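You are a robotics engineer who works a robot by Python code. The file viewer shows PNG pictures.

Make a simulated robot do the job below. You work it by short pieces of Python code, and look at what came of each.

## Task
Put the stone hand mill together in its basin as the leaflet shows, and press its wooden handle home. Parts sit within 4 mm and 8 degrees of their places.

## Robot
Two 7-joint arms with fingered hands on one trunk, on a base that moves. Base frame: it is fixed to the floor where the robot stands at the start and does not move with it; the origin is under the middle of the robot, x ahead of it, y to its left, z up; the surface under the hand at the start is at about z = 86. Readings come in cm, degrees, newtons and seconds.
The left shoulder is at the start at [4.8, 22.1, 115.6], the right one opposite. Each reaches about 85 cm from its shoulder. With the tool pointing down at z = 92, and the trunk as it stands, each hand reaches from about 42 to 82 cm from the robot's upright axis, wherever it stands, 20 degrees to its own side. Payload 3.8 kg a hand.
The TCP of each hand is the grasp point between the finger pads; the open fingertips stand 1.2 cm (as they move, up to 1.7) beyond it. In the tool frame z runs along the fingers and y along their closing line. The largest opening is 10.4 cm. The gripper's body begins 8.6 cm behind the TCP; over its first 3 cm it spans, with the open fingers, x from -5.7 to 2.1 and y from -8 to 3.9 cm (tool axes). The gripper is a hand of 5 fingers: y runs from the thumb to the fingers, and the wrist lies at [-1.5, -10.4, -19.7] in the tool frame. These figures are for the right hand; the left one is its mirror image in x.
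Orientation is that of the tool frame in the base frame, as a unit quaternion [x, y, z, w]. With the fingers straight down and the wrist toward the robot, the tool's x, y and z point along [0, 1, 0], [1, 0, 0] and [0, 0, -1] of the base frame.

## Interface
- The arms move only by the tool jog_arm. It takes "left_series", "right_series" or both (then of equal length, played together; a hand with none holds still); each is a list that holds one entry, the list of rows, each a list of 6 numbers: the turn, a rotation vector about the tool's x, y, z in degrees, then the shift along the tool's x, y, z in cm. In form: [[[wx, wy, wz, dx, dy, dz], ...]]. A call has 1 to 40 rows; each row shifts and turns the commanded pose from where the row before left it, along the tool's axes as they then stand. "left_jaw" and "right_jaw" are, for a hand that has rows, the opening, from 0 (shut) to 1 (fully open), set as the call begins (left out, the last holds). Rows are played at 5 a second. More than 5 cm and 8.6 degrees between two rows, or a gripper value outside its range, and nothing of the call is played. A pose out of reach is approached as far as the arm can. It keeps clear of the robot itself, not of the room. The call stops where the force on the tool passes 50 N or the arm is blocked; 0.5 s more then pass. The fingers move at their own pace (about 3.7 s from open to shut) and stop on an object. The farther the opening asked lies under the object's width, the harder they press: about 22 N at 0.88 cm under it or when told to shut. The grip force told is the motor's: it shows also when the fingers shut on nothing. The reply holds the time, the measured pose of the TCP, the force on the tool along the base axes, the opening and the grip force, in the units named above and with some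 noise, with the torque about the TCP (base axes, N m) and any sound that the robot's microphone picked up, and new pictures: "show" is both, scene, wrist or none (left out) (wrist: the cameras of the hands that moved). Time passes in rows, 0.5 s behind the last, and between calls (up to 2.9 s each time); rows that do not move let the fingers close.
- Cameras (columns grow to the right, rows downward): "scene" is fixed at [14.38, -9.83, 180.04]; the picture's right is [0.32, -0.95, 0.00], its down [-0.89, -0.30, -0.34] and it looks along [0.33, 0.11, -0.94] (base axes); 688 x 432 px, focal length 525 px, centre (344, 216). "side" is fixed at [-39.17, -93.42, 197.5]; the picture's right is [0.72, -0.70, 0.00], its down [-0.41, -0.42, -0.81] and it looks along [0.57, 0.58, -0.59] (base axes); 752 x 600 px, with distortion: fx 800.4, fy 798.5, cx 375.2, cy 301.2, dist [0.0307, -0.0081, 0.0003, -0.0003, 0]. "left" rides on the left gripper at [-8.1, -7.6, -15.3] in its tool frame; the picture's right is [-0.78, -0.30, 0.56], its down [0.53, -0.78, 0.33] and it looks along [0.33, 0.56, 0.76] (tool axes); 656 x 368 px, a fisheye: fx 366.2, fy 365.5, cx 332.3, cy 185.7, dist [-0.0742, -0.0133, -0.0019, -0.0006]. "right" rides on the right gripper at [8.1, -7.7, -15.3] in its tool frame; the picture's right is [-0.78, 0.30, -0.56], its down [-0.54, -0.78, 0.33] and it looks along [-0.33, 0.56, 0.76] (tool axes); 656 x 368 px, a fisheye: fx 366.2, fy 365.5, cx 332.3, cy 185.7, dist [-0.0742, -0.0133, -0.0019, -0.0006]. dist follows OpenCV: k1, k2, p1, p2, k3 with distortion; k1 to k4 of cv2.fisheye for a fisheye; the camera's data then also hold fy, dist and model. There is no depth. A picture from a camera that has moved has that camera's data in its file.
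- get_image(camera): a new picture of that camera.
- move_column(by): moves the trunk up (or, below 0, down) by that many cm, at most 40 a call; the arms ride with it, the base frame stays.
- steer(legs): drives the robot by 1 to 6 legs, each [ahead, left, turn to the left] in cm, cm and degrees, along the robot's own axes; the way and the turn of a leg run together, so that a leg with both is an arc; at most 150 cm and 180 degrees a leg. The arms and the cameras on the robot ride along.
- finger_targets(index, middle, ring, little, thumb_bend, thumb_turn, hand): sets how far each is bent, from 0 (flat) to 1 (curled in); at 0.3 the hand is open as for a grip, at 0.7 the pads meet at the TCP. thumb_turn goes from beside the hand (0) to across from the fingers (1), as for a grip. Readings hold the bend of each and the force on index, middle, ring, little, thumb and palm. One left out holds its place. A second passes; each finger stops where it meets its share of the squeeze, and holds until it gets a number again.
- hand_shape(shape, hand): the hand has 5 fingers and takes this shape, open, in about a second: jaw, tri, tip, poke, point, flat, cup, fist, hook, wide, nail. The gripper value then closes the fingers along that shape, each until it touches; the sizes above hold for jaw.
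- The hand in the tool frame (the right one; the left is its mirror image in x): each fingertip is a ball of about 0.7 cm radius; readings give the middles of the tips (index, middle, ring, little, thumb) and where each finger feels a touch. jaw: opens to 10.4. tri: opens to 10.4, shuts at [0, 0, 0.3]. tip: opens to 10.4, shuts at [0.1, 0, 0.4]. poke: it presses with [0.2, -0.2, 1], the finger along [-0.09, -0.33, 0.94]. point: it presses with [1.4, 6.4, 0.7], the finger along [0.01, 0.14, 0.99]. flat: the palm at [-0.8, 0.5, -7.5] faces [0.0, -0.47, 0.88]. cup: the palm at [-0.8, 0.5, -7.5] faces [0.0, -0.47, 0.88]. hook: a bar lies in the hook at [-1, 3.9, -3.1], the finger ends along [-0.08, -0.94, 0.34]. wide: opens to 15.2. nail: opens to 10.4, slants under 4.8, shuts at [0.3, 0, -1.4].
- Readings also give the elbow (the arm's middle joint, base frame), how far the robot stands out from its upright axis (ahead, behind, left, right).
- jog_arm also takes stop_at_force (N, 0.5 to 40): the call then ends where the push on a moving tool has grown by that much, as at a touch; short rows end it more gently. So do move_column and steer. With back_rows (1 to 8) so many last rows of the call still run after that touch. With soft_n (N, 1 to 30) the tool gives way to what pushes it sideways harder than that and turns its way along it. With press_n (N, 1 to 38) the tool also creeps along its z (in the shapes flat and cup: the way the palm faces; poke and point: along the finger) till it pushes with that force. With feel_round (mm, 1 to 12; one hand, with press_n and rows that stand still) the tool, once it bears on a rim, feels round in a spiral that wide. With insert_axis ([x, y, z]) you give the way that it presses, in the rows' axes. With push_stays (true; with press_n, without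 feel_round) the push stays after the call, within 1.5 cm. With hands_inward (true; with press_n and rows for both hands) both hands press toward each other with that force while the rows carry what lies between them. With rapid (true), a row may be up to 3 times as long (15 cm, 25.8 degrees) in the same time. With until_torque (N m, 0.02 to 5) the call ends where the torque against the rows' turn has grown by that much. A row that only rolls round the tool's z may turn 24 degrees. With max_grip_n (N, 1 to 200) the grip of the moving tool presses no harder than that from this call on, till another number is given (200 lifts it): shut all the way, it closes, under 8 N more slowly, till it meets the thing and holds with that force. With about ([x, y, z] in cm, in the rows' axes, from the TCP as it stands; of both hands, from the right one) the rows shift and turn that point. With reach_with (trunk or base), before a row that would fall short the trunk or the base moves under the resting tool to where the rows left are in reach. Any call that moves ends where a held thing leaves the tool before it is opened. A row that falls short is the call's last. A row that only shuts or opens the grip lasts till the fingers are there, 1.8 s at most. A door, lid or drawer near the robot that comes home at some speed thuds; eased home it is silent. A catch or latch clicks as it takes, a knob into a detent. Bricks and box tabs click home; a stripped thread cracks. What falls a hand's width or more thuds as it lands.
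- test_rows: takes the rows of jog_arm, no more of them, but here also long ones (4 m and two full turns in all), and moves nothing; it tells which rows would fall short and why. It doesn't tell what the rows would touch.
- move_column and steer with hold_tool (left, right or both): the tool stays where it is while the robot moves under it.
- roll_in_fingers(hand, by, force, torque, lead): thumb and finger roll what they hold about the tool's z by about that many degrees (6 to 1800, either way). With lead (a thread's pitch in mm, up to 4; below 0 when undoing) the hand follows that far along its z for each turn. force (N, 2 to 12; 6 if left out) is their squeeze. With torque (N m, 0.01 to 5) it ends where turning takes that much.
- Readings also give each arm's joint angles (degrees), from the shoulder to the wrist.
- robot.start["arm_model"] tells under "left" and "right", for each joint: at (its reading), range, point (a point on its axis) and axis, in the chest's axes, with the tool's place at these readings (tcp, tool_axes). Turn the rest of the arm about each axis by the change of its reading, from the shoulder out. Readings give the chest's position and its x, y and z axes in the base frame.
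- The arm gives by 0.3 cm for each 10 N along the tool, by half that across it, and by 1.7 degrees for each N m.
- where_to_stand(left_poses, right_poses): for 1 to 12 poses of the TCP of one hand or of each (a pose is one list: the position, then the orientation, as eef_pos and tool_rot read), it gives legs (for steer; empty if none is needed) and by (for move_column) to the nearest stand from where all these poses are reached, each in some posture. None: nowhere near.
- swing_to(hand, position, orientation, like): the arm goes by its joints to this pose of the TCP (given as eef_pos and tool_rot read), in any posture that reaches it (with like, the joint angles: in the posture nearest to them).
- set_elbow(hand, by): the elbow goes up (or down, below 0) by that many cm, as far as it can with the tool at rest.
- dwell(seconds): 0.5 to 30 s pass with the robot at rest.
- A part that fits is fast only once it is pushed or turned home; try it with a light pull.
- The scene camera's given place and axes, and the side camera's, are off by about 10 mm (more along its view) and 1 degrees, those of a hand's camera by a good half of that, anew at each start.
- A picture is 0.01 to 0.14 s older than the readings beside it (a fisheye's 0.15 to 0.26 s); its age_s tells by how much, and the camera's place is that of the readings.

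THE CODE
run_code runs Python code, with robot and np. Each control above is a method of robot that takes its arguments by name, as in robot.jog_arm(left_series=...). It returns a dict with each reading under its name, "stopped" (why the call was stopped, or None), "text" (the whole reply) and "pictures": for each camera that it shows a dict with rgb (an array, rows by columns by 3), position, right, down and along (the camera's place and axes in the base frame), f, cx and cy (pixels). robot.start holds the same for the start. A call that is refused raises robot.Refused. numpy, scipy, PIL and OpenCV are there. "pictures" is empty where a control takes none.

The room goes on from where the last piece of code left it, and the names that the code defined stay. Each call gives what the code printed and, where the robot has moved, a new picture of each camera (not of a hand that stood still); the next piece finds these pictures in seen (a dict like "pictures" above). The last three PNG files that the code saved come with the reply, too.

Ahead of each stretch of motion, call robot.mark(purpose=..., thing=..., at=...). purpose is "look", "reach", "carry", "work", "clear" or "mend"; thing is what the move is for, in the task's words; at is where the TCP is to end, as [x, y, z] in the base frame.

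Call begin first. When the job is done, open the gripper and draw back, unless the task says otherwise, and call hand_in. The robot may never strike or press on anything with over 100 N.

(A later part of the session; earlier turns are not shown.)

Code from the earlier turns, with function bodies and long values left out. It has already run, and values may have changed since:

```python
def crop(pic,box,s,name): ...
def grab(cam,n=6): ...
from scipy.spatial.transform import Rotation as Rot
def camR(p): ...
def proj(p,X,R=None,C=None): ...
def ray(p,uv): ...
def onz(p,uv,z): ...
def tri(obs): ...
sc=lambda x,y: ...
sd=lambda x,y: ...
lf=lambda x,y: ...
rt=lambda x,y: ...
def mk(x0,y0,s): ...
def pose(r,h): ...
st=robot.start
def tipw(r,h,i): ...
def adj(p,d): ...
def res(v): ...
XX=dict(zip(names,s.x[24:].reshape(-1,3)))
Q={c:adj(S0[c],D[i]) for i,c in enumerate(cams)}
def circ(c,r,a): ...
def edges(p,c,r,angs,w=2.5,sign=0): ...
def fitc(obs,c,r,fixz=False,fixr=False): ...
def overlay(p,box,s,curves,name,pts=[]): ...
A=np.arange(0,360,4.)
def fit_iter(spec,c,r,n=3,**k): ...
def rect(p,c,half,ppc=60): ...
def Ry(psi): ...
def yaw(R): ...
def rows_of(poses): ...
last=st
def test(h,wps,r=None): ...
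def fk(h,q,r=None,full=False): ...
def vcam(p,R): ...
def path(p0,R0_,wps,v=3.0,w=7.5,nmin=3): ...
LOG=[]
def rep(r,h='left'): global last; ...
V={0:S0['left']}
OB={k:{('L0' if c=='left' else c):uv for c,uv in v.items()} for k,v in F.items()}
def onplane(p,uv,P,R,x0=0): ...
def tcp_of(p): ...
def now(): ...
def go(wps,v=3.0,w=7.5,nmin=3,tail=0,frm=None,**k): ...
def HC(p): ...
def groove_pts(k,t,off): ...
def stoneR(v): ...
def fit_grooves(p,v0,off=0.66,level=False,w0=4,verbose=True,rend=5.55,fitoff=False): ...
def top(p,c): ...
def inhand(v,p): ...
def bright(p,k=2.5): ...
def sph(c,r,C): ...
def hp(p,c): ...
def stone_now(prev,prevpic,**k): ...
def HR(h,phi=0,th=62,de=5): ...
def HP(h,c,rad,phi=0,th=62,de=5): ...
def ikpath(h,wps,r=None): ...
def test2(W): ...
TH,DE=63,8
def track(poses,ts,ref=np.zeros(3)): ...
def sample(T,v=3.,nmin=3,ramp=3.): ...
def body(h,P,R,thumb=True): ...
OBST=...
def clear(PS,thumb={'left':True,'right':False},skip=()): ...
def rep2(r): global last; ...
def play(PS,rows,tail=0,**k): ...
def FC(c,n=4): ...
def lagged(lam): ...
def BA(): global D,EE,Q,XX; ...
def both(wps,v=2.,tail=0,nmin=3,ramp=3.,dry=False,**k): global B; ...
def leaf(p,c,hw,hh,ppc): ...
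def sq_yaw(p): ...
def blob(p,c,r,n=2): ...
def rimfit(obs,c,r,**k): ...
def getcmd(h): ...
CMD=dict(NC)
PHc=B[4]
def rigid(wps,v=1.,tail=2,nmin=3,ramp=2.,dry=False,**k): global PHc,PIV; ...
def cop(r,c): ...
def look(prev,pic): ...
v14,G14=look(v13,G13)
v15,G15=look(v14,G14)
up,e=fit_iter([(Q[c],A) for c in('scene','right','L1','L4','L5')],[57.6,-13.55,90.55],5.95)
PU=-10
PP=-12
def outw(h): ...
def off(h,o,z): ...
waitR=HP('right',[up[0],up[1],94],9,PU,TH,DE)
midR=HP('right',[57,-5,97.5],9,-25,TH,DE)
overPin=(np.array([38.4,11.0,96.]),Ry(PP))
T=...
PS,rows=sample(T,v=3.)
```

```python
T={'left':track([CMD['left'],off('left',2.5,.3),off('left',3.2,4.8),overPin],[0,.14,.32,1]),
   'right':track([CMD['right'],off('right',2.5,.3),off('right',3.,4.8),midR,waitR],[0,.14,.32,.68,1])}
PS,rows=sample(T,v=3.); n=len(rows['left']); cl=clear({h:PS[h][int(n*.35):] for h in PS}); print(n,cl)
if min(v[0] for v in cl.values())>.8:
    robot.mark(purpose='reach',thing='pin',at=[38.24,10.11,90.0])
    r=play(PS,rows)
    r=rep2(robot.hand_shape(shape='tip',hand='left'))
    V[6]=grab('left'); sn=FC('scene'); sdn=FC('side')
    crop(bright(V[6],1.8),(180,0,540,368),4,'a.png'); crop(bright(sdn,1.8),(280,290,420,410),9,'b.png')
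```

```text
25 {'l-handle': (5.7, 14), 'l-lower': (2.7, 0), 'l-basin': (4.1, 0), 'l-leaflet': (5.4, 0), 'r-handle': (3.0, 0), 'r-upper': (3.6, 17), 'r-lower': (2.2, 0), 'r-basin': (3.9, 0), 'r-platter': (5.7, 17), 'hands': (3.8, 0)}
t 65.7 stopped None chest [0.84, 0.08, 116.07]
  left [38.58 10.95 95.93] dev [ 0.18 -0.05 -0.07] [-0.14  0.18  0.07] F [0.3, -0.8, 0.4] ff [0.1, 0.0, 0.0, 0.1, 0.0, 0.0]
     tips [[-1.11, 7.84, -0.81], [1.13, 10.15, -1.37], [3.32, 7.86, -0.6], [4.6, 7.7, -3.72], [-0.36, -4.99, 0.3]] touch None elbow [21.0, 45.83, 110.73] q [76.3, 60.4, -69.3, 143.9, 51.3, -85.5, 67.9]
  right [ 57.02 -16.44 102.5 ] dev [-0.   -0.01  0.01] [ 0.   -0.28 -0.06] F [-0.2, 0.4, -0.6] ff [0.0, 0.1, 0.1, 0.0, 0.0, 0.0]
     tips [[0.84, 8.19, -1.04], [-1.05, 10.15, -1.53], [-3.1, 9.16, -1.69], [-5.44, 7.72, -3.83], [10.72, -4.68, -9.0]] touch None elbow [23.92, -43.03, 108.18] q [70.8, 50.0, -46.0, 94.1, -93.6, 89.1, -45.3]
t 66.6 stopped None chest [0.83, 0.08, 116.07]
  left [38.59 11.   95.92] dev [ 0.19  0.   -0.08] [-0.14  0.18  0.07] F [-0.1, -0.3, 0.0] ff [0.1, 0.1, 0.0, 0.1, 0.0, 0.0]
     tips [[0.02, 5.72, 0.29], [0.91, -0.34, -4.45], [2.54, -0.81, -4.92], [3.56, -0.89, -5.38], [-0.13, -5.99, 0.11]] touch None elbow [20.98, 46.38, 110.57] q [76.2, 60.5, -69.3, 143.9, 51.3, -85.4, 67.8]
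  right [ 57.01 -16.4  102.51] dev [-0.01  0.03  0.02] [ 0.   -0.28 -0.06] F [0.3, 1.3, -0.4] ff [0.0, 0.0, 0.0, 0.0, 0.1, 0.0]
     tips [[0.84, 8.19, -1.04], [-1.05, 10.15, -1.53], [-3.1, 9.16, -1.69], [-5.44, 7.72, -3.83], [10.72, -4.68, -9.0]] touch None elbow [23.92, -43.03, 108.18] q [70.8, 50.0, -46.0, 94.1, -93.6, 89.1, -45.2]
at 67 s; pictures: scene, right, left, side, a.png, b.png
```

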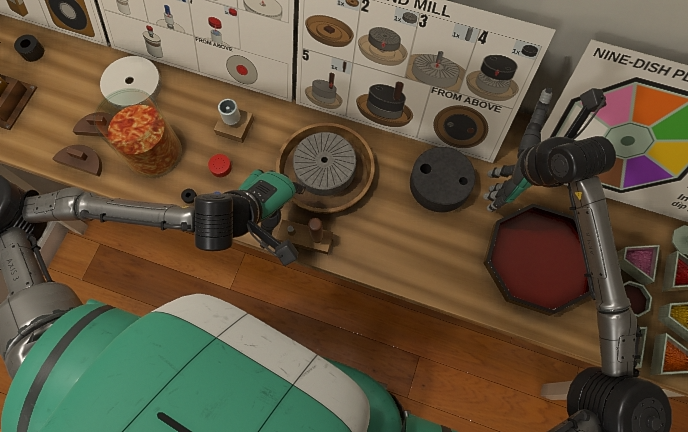

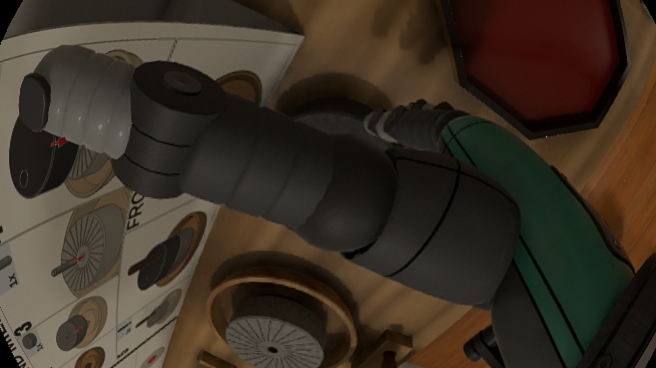

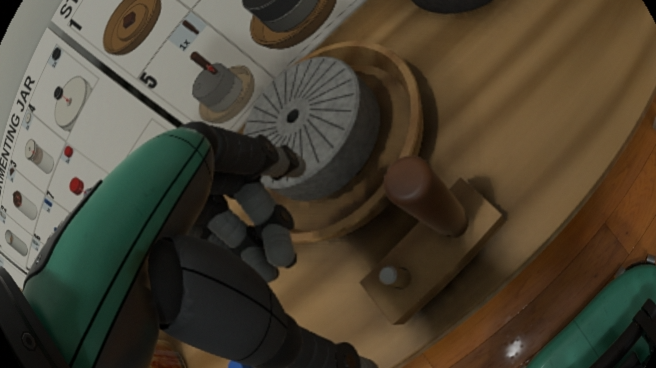

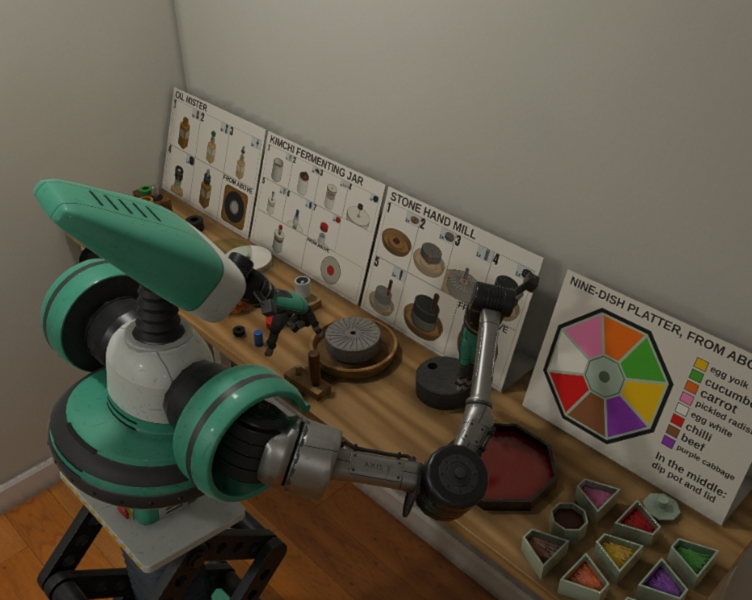

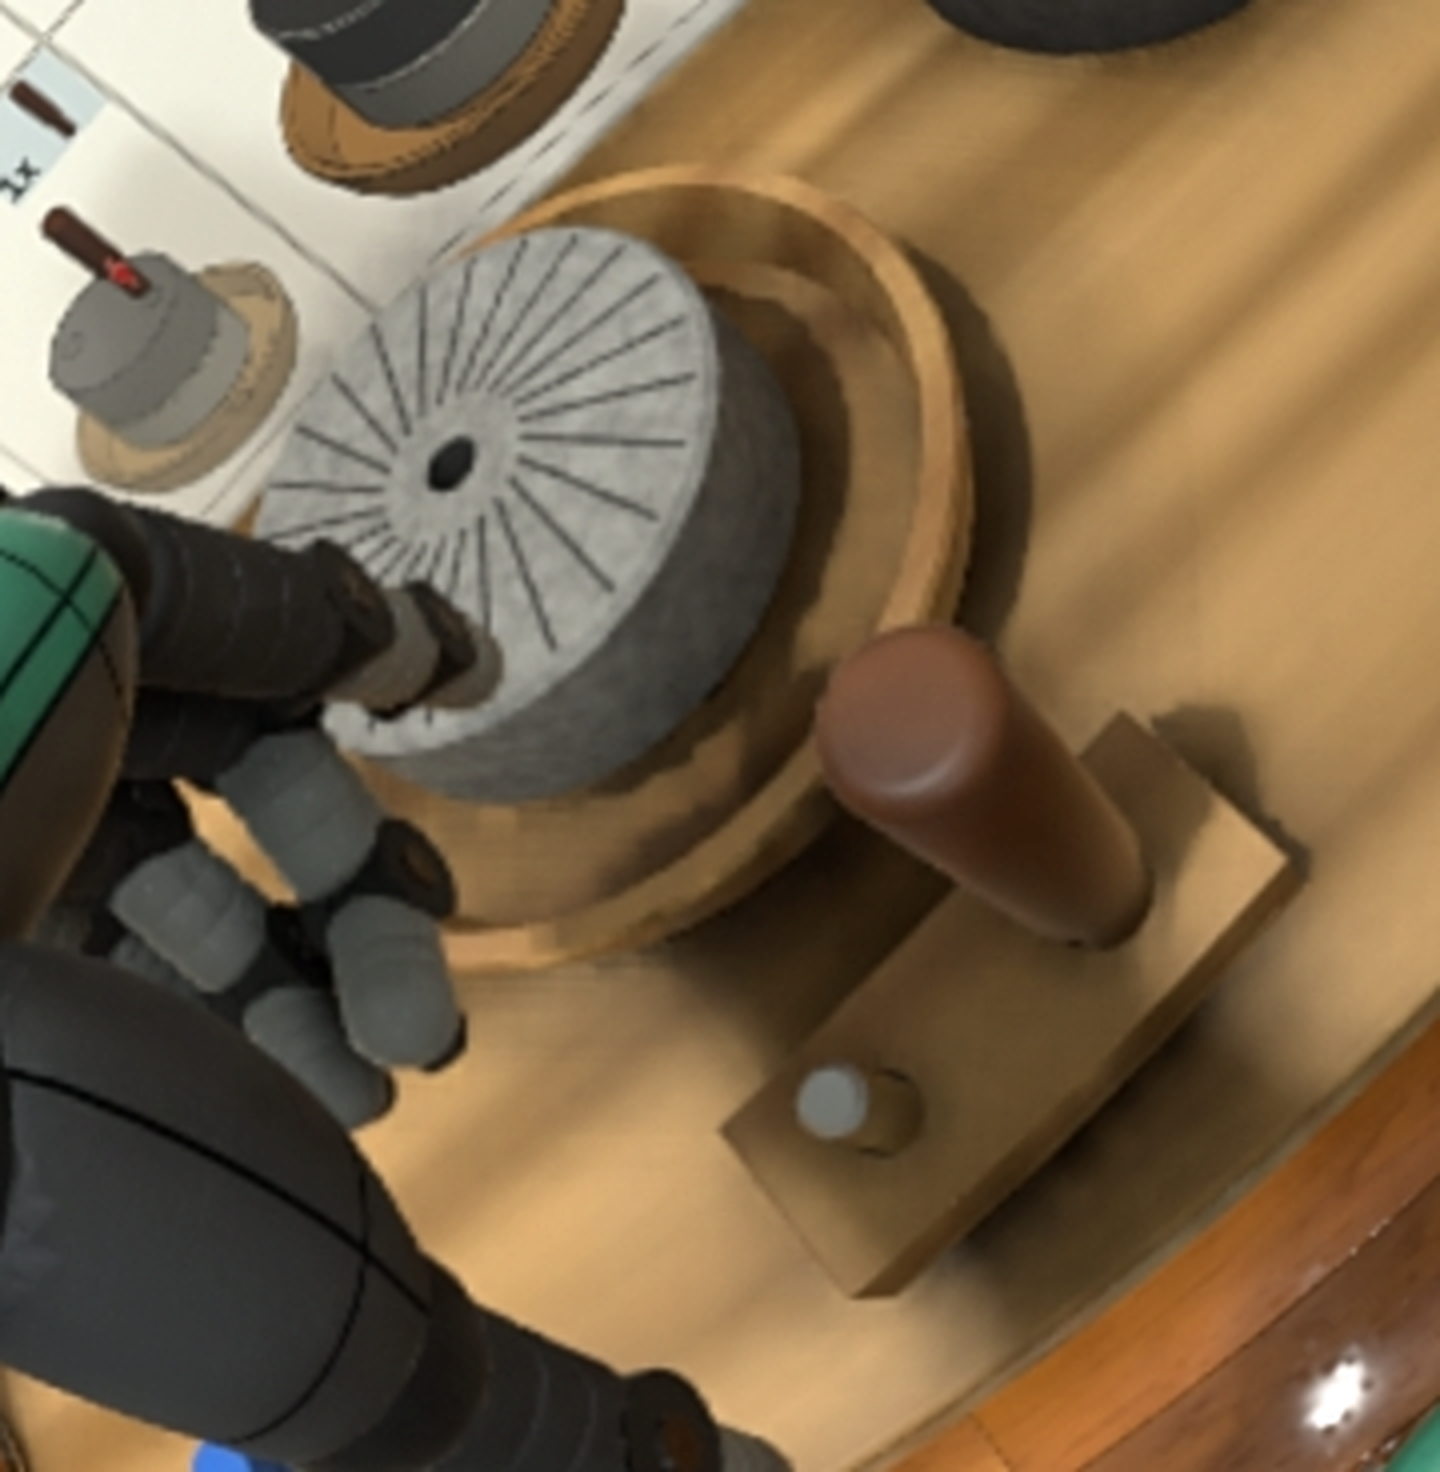

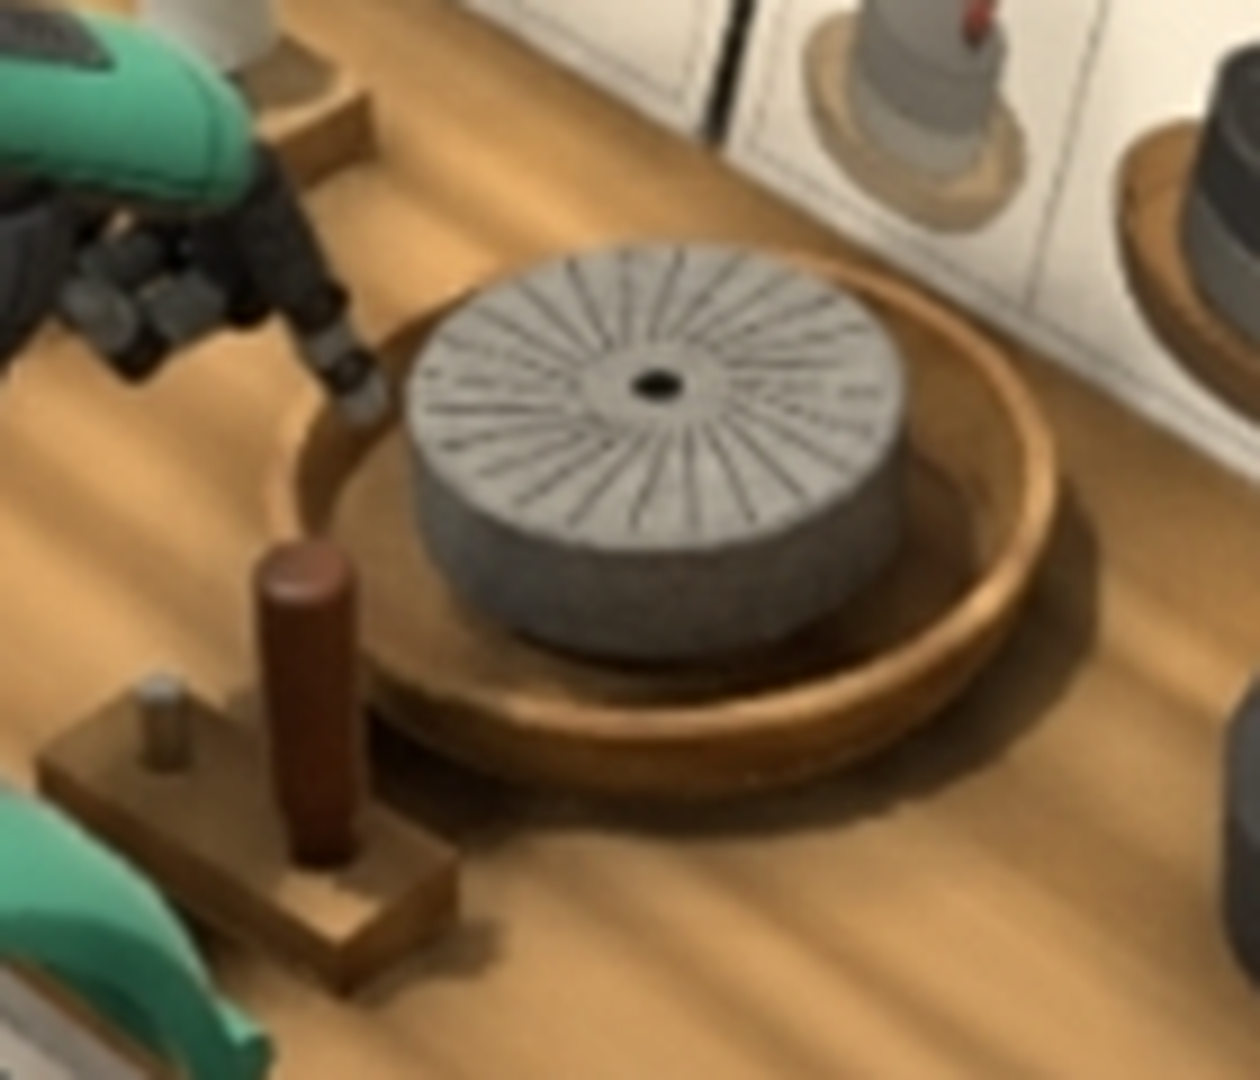

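```python
m=mk(180,0,4)
OB['pin']['L6']=m(831,1102); OB['handle']['L6']=m(901,710); OB['holderFL']['L6']=m(852,1297); OB['holderFR']['L6']=m(1289,858); OB['g1']['L6']=m(46,34)
v17=fit_grooves(HC(V[6]),[*onz(HC(V[6]),m(451,464),91.75)[0],0,0,-25.4],off=.68,rend=5.66)
OB['lh4']={'L6':proj(HC(V[6]),v17[:3])[0],'scene':proj(sn,blob(sn,v17[:3],.62)[0])[0],'side':mk(280,290,9)(657,385)}
BA()
print('pin in this view',onz(HC(V[6]),OB['pin']['L6'],XX['pin'][2]),'tcp',tcp_of(V[6])[0],'cmd',getcmd('left')[0],CMD['left'][0])
def mv(wps,h='left',v=3.,tail=0,nmin=3,ramp=3.,dry=False,**k):
    ps=[CMD[h]]+[(np.array(p,float),Ry(a) if np.isscalar(a) else a) for p,a in wps]
    t=np.r_[0,np.cumsum([np.hypot(np.linalg.norm(b[0]-a[0]),15*(b[1]*a[1].inv()).magnitude())+1e-3 for a,b in zip(ps[:-1],ps[1:])])]
    PS,rows=sample({h:track(ps,t/t[-1])},v,nmin,ramp)
    if dry: return PS,rows
    r=play(PS,rows,tail,**k); print('  width',r[h+'_width'],'grip',r[h+'_grip_force'])
    if r['stopped'] or 'press_n' in k: CMD[h]=getcmd(h)
    return r
def rep2(r,hs=None):
    global last; last=r; LOG.append(r); print('t',r['clock'],'stopped',r['stopped'])
    for h in hs or ('left','right'):
        p,R=pose(r,h); print(' ',h,p,'dev',p-CMD[h][0],np.degrees((R*CMD[h][1].inv()).as_rotvec()),'F',r.get(h+'_mean force',r[h+'_ft_force']),'ff',r[h+'_finger forces'])
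        print('     tips',r[h+'_fingertips'],'touch',r.get(h+'_touch'),'elbow',r[h+'_elbow'],'q',r[h+'_joint angles'])
    ex=[l for l in r['text'].split('\n') if l.split(':')[0] not in st and not any(w in l.split(':')[0] for w in('mean force','_touch','joints allow'))]
    if ex: print('  ',ex)
    return r
def play(PS,rows,tail=0,**k):
    r=robot.jog_arm(**{h+'_series':[rows[h]+[[0.]*6]*tail] for h in rows},**k)
    for h in rows: CMD[h]=PS[h][-1]
    return rep2(r,list(rows))
pin=XX['pin'].copy(); gp=np.array([pin[0]-.08,pin[1]+.08,pin[2]-.3])
robot.mark(purpose='reach',thing='pin',at=gp.tolist())
r=mv([([gp[0],gp[1],92.3],PP),(gp,PP)],nmin=13,tail=1,left_jaw=.26)
G=grab('left'); P,R=tcp_of(G)
overlay(bright(HC(G),2.2),(230,160,430,350),7,[circ(pin,.5,A[::3]),np.array([P+R.apply([-.05,y,.35]) for y in np.arange(-2,2.01,.1)]),np.array([P+R.apply([-.05,0,z]) for z in np.arange(-.3,2.2,.1)])],'a.png')
```

```text
stone [ 52.71   8.74  91.64   0.09  -0.16 -26.62] n 188 15 med 0.013 off 0.680 rend 5.660
[[-0.57 -0.44 -0.34 -0.6   0.47 -2.09]
 [ 0.32 -0.2   0.38 -0.14 -0.83 -0.49]
 [-0.17  0.13  0.14  0.49 -0.41  1.36]
 [-0.26 -0.25 -0.24 -0.01 -0.02  1.1 ]]
[[-0.05  0.02 -0.03 -0.02  0.05 -0.02]
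 [ 0.03  0.02 -0.07  0.04 -0.05  0.04]
 [-0.05  0.05  0.02 -0.    0.03  0.01]
 [ 0.01 -0.06  0.05  0.   -0.   -0.04]
 [-0.   -0.01  0.02 -0.    0.01 -0.  ]
 [ 0.05 -0.02  0.   -0.02 -0.04  0.02]] -0.16289467457642853
boss [52.65  8.48 89.33] {'scene': [0.3, 0.3], 'side': [0.4, 0.1], 'L0': [0.3, 0.0], 'right': [-0.1, -0.4], 'L1': [0.0, 0.2]}
pin [38.21 10.09 90.06] {'scene': [0.2, 0.1], 'side': [-0.0, 0.2], 'L0': [-0.0, 0.3], 'L1': [0.2, -0.0], 'L4': [-0.1, -0.1], 'L6': [-0.1, -0.2]}
handle [38.65  5.08 96.25] {'scene': [0.2, 0.2], 'side': [0.1, 0.1], 'L1': [-0.8, -0.1], 'L4': [-0.2, 0.3], 'L6': [0.1, 0.2]}
feed [ 57.7  -10.01  90.54] {'scene': [0.1, 0.0], 'side': [-0.1, 0.1], 'L0': [-0.2, -0.0], 'right': [-0.1, 0.0], 'L1': [0.2, -0.0], 'L4': [0.1, -0.3], 'L5': [-0.1, 0.1]}
hhole [ 57.58 -17.4   90.56] {'scene': [0.0, -0.0], 'right': [0.1, -0.3], 'L1': [0.1, 0.1], 'L4': [-0.0, 0.3], 'side': [-0.0, -0.1], 'L5': [0.0, -0.1]}
holderFL [36.12 12.39 87.63] {'scene': [-0.2, -0.5], 'side': [0.0, -0.2], 'L0': [-0.0, -0.1], 'L6': [0.2, 0.1]}
holderFR [36.84  2.43 87.79] {'scene': [-0.2, -0.3], 'side': [0.1, -0.4], 'L1': [-0.3, -0.4], 'L6': [0.2, 0.4]}
mBL [65.35 19.82 86.31] {'scene': [0.1, -0.2], 'L0': [0.1, 0.2], 'side': [-0.3, -0.2], 'right': [0.2, -0.0]}
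mBR [ 65.38 -22.39  86.32] {'scene': [0.3, -0.5], 'right': [0.1, 0.3], 'side': [-0.4, 0.3], 'L0': [0.2, -1.4], 'L1': [-0.0, -0.1], 'L4': [-0.8, -0.1]}
nBL [ 65.46 -27.92  86.22] {'scene': [0.1, 0.4], 'right': [-0.5, -0.1], 'side': [0.1, 0.5], 'L1': [-1.0, -0.4], 'L4': [-0.2, 0.1]}
lhole [ 42.05 -12.52  89.53] {'scene': [-0.0, 0.1], 'right': [0.0, 0.1], 'L1': [-0.1, 0.0], 'L2': [-0.0, 0.0]}
lh2 [ 41.22 -11.33  89.49] {'L4': [0.0, 0.0], 'scene': [-0.0, 0.0]}
lh3 [52.66  8.45 93.55] {'L5': [-0.0, -0.0], 'scene': [0.0, -0.0]}
lh4 [52.6   8.65 91.8 ] {'L6': [0.1, -0.0], 'scene': [-0.1, -0.1], 'side': [-0.0, -0.0]}
pin in this view [[38.12 10.1  90.06]] tcp [38.42 10.91 95.78] cmd [38.34 10.97 96.01] [38.4 11.  96. ]
t 69.5 stopped None
  left [38.17 10.24 89.71] dev [ 0.04  0.07 -0.05] [-0.14  0.18  0.07] F [-0.2, 1.0, 0.2] ff [0.0, 0.0, 0.1, 0.1, 0.0, 0.0]
     tips [[0.03, 2.01, 0.38], [0.93, -0.32, -4.71], [2.55, -0.71, -5.57], [3.66, -0.81, -6.18], [-0.05, -2.06, 0.28]] touch None elbow [20.54, 45.73, 107.72] q [68.5, 59.2, -76.1, 142.7, 37.7, -81.2, 70.5]
  width 2.6 grip 0.1
at 70 s; pictures: scene, left, side, a.png
```

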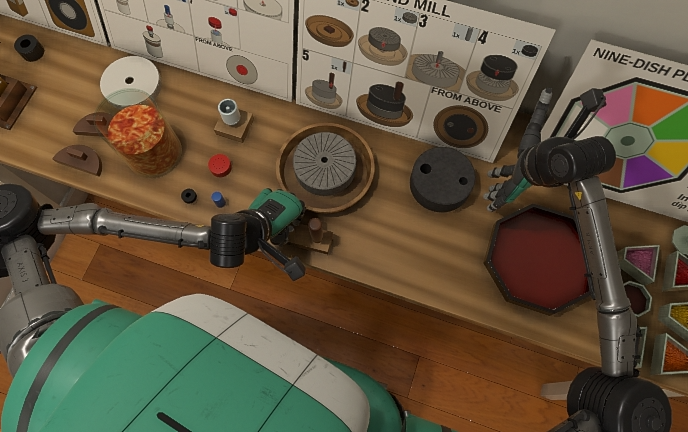

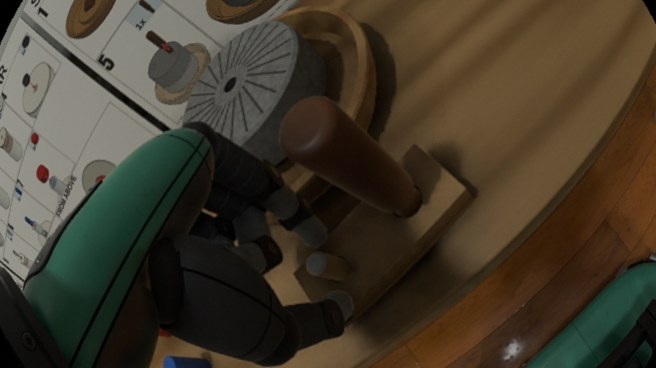

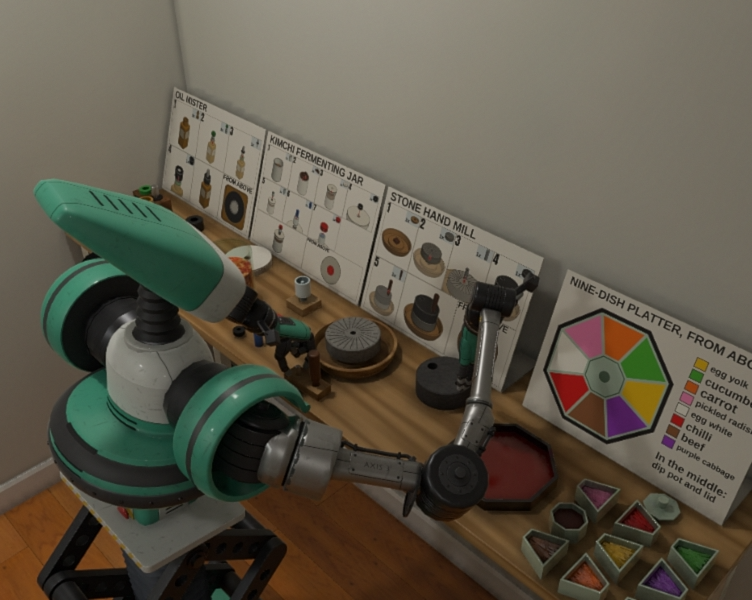

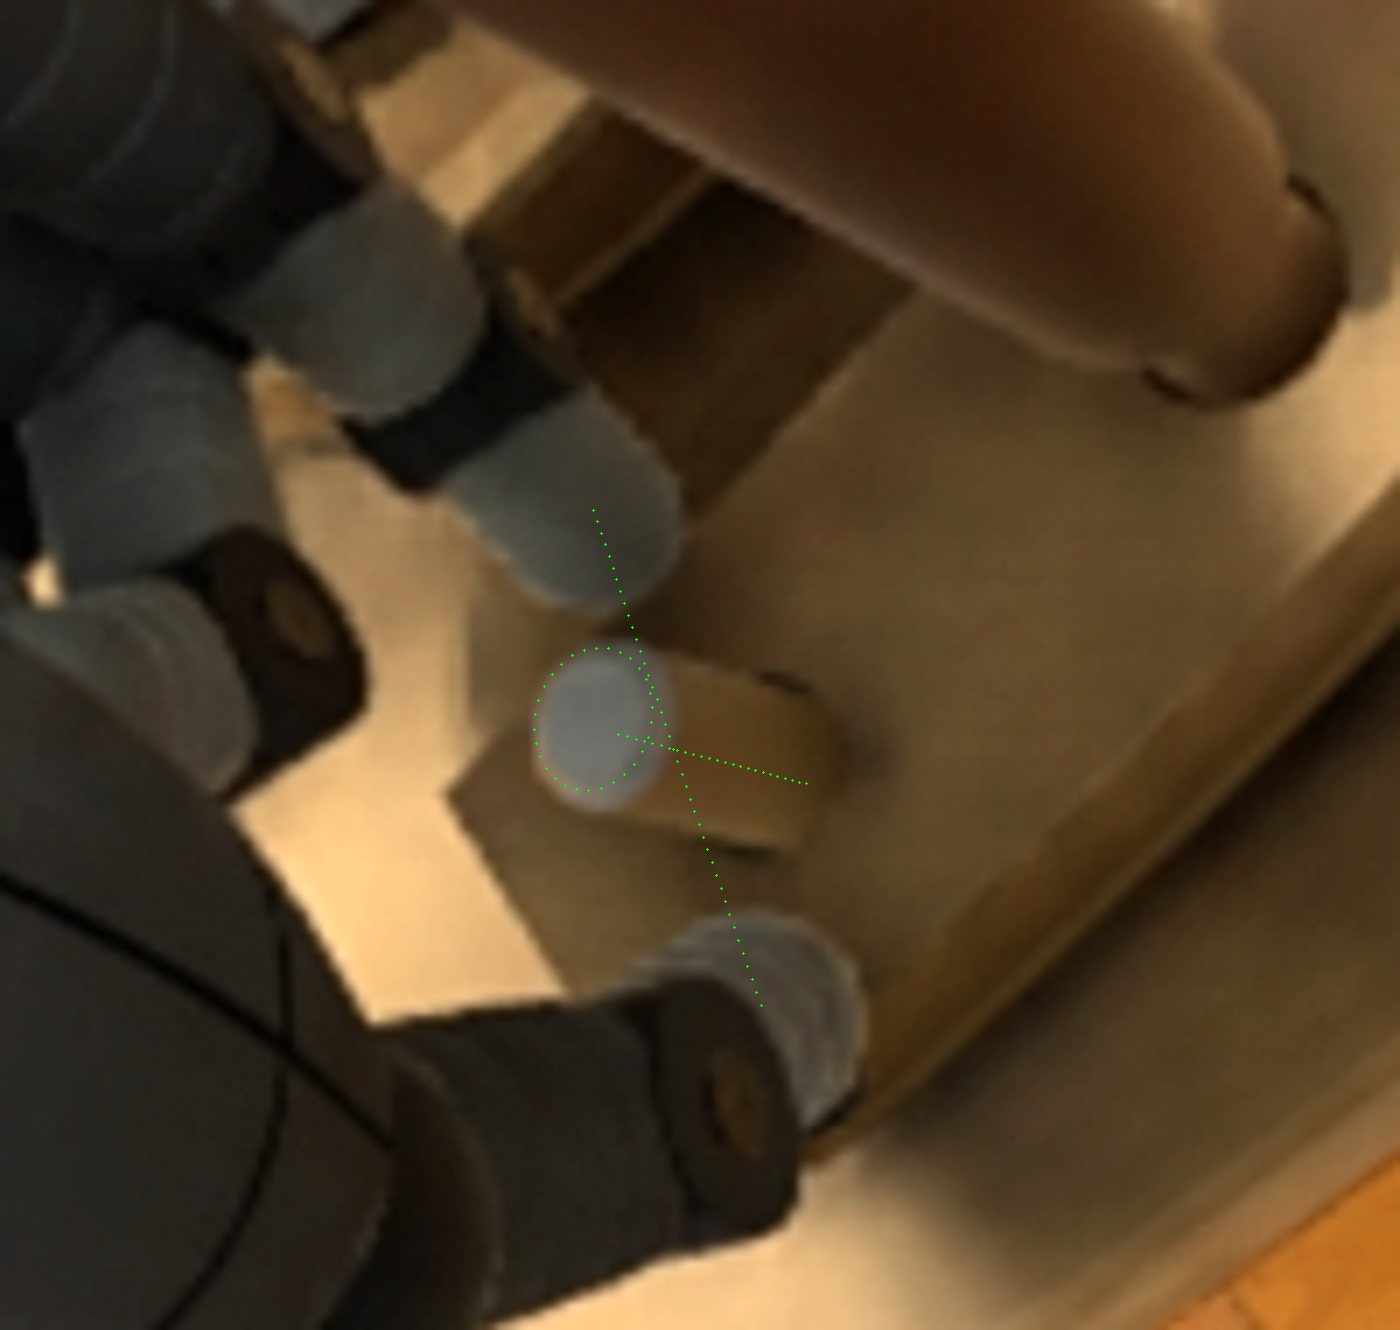

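```python
r=rep2(robot.jog_arm(left_series=[[[0.]*6]*2],left_jaw=0,max_grip_n=10),['left']); print(r['left_width'],r['left_grip_force'])
hole=XX['lh4'].copy()
if .5<r['left_width']<1.5:
    robot.mark(purpose='carry',thing='pin',at=[hole[0],hole[1],93.2])
    r=mv([(gp+[0,0,2.2],PP),([42.5,10.2,96.8],PP-3),([hole[0]-1,hole[1],97.2],-32),([hole[0],hole[1],96.2],-35)],v=2.2,tail=2)
    V[7]=grab('left'); sn=FC('scene'); sdn=FC('side')
    crop(bright(V[7],2.2),(270,190,440,340),8,'a.png'); crop(bright(sdn,1.8),(310,280,400,360),12,'b.png'); crop(bright(sn,1.8),(285,110,365,190),12,'c.png')
```

```text
t 71.4 stopped None
  left [38.17 10.21 89.72] dev [ 0.04  0.04 -0.04] [-0.14  0.18  0.07] F [0.26, 0.24, 0.24] ff [8.9, 0.1, 0.1, 0.0, 8.9, 0.1]
     tips [[-0.12, 1.0, 0.36], [0.92, -0.27, -5.37], [2.46, -0.7, -6.15], [3.65, -0.72, -6.82], [0.01, -1.13, 0.4]] touch [[0.0, 0.64, 0.44], None, None, None, [0.15, -0.6, 0.26]] elbow [20.54, 45.73, 107.72] q [68.5, 59.2, -76.1, 142.7, 37.7, -81.2, 70.5]
0.63 10.1
t 72.6 stopped stopped in row 4 (left hand): the held thing left the tool; the commanded pose is now the measured one
  left [38.84 10.3  93.81] dev [-13.76   1.65  -2.39] [-0.    0.26 22.5 ] F [-0.3, 0.8, 0.3] ff [0.0, 0.0, 0.1, 0.1, 0.0, 0.0]
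     tips [[-0.19, 0.57, 0.51], [0.92, -0.34, -4.61], [2.55, -0.72, -5.63], [3.54, -0.87, -6.18], [0.02, -0.7, 0.42]] touch None elbow [21.23, 45.34, 109.35] q [73.6, 58.9, -71.4, 142.6, 46.8, -84.0, 68.0]
   ['stopped in row 4 (left hand): the held thing left the tool; the commanded pose is now the measured one']
  width 0.0 grip 5.7
at 73 s; pictures: scene, left, side, a.png, b.png, c.png
```

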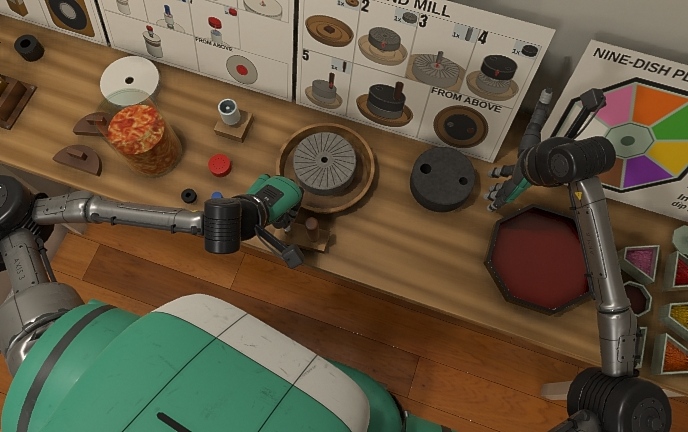

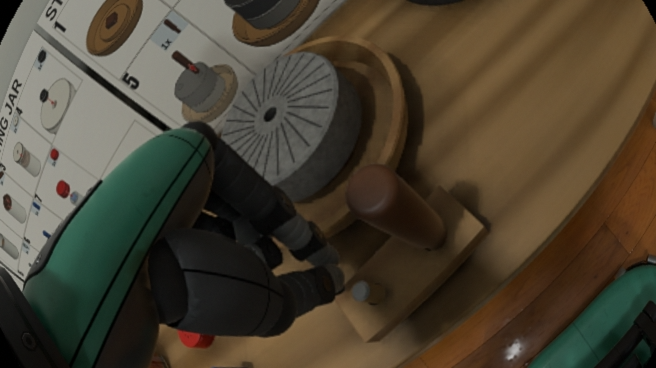

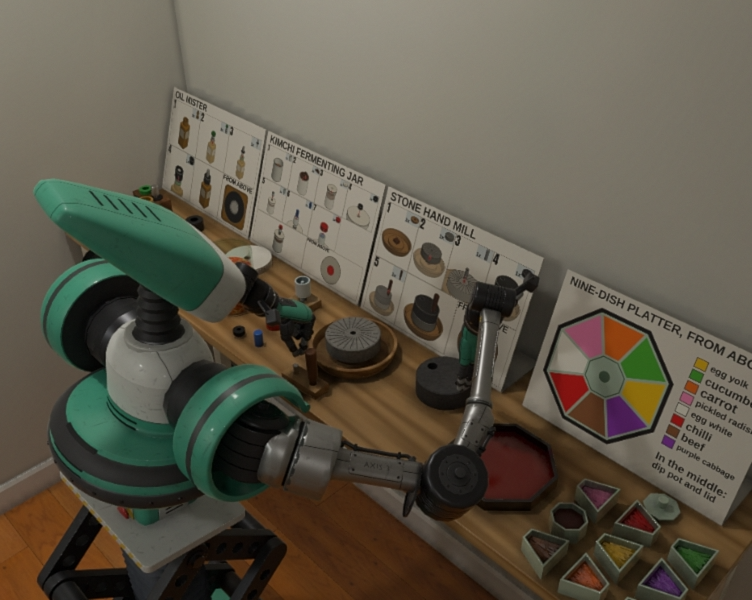

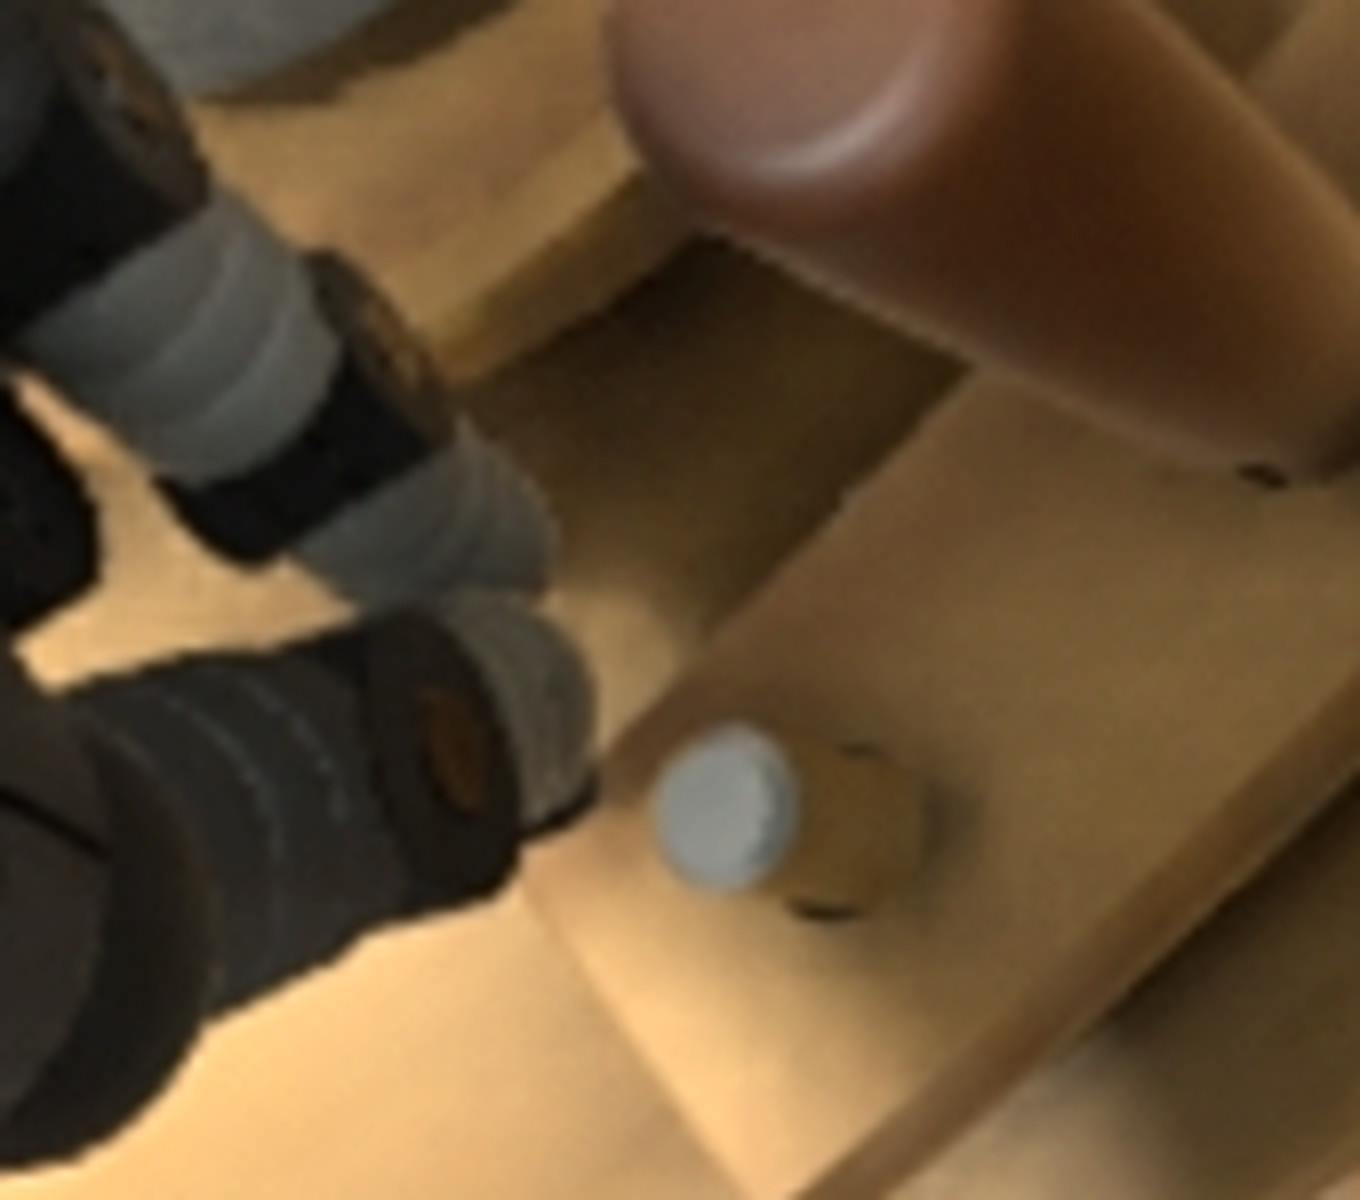

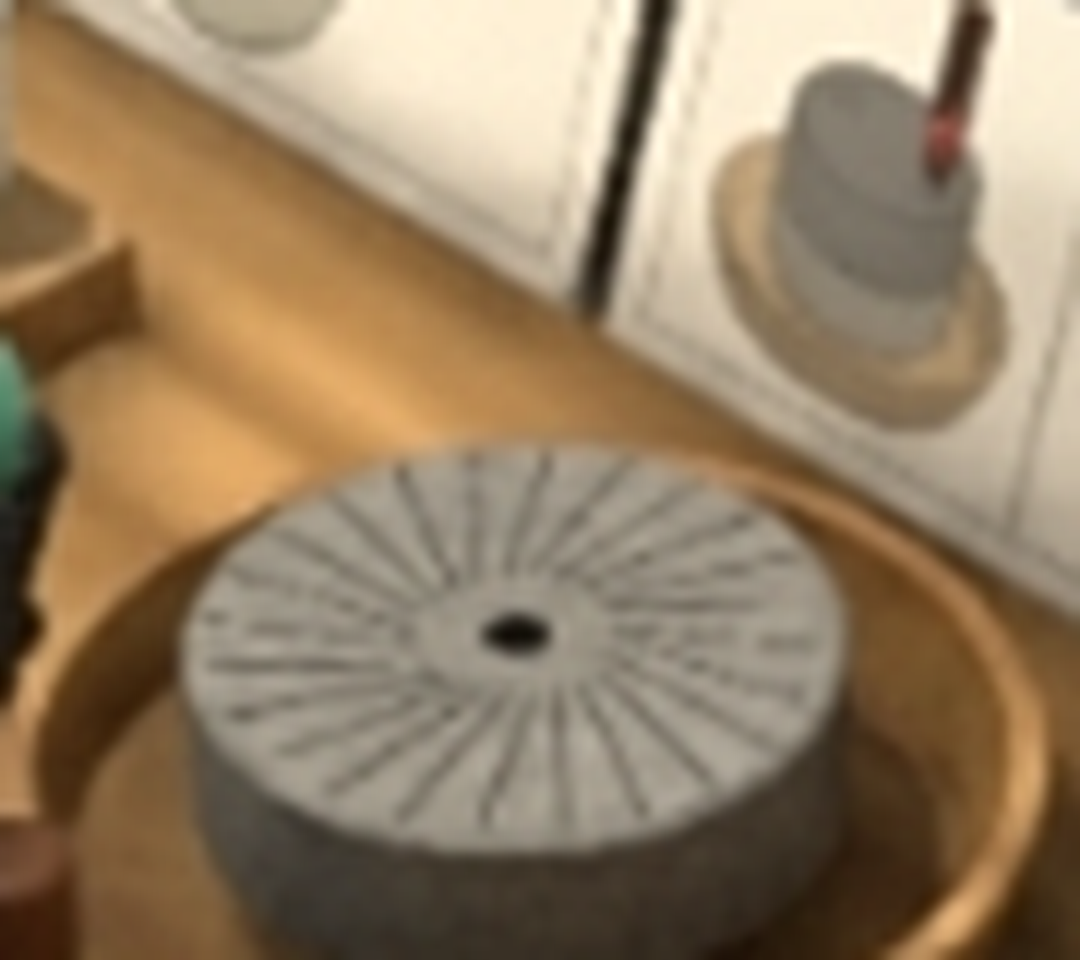

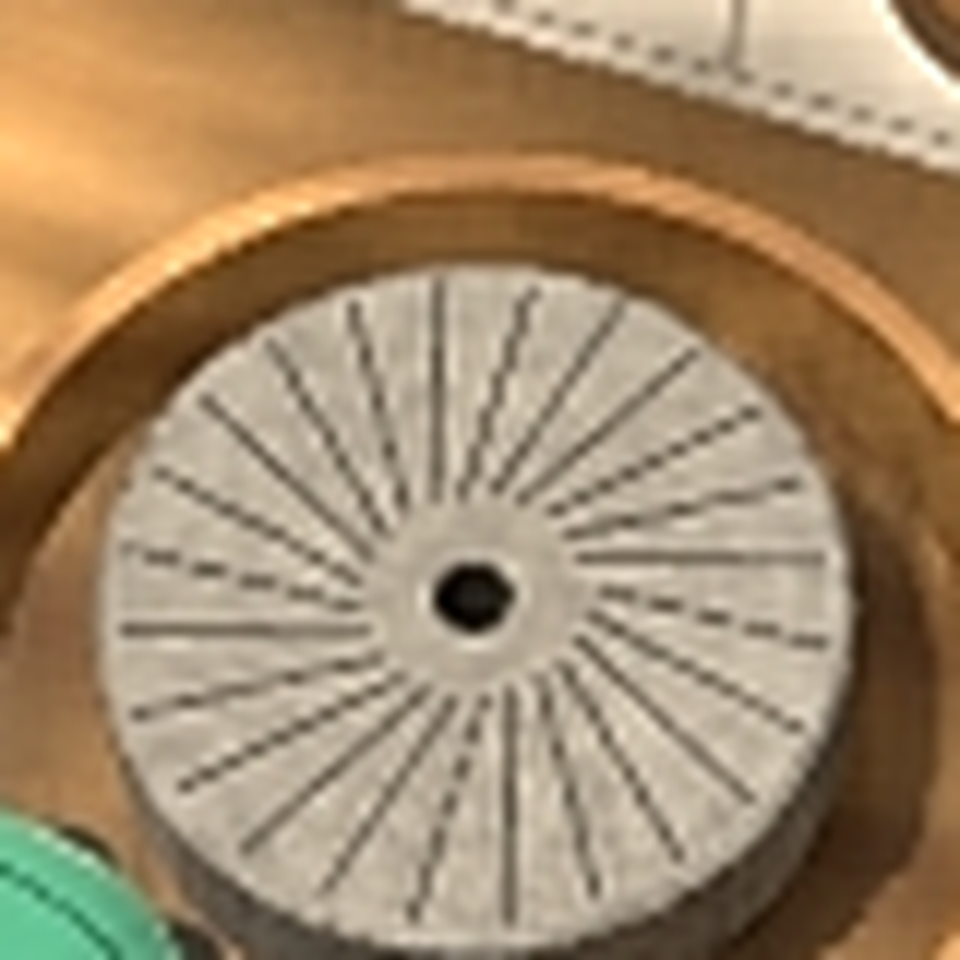

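```python
p=HC(V.pop(7)); print('pin',onz(p,mk(270,190,8)(720,808),pin[2]),'handle',onz(p,(372,190),96.25))
gp=np.array([pin[0]-.06,pin[1]+.1,pin[2]-.5])
robot.mark(purpose='mend',thing='pin',at=gp.tolist())
r=mv([([gp[0],gp[1],91.6],PP),(gp,PP)],nmin=6,left_jaw=.22)
r=rep2(robot.jog_arm(left_series=[[[0.]*6]*2],left_jaw=0,max_grip_n=15),['left']); print(r['left_width'],r['left_grip_force'],r['left_wrist_torque'])
Ga=grab('left',3)
robot.mark(purpose='carry',thing='pin',at=[hole[0],hole[1],93.0])
r=mv([(gp+[0,0,.6],PP)],v=.2,ramp=1.,tail=2)
Gb=grab('left',3)
crop(bright(Ga,2.5),(270,190,440,340),7,'a.png'); crop(bright(Gb,2.5),(270,190,440,340),7,'b.png')
```

```text
pin [[37.98 10.49 90.06]] handle [[38.23  5.37 96.25]]
t 74.7 stopped None
  left [38.3  10.25 89.43] dev [ 0.15  0.06 -0.13] [-0.13  0.34  0.07] F [-0.3, 0.7, 0.8] ff [0.0, 0.0, 0.1, 0.0, 0.1, 0.0]
     tips [[0.02, 1.79, 0.38], [0.92, -0.34, -4.61], [2.55, -0.72, -5.63], [3.74, -0.91, -6.19], [0.06, -1.92, 0.33]] touch None elbow [20.25, 45.69, 107.72] q [67.8, 59.4, -76.1, 142.4, 37.2, -80.7, 70.2]
  width 2.22 grip 0.0
t 76.4 stopped None
  left [38.3  10.25 89.47] dev [ 0.15  0.06 -0.09] [-0.14  0.18  0.07] F [-0.08, -0.28, 0.15] ff [0.0, 0.1, 0.0, 0.0, 0.0, 0.0]
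     tips [[-0.24, 0.2, 0.4], [0.74, -0.41, -5.41], [2.44, -0.66, -6.15], [3.59, -0.76, -6.75], [0.01, -0.78, 0.27]] touch None elbow [20.25, 45.69, 107.72] q [67.9, 59.4, -76.0, 142.4, 37.2, -80.7, 70.2]
0.02 7.0 [0.0, 0.03, -0.03]
t 78.2 stopped None
  left [38.28 10.01 90.11] dev [ 0.13 -0.18 -0.05] [-0.14  0.18  0.07] F [-0.37, -0.12, 0.19] ff [0.0, 0.1, 0.0, 0.0, 0.0, 0.1]
     tips [[-0.32, 0.01, 0.25], [0.8, -0.38, -5.21], [2.48, -0.68, -5.95], [3.61, -0.77, -6.48], [0.77, -0.31, 0.18]] touch None elbow [20.39, 45.59, 108.36] q [68.5, 59.1, -75.2, 142.6, 38.5, -81.6, 70.0]
  width 0.02 grip 3.0
at 78 s; pictures: scene, left, side, a.png, b.png
```

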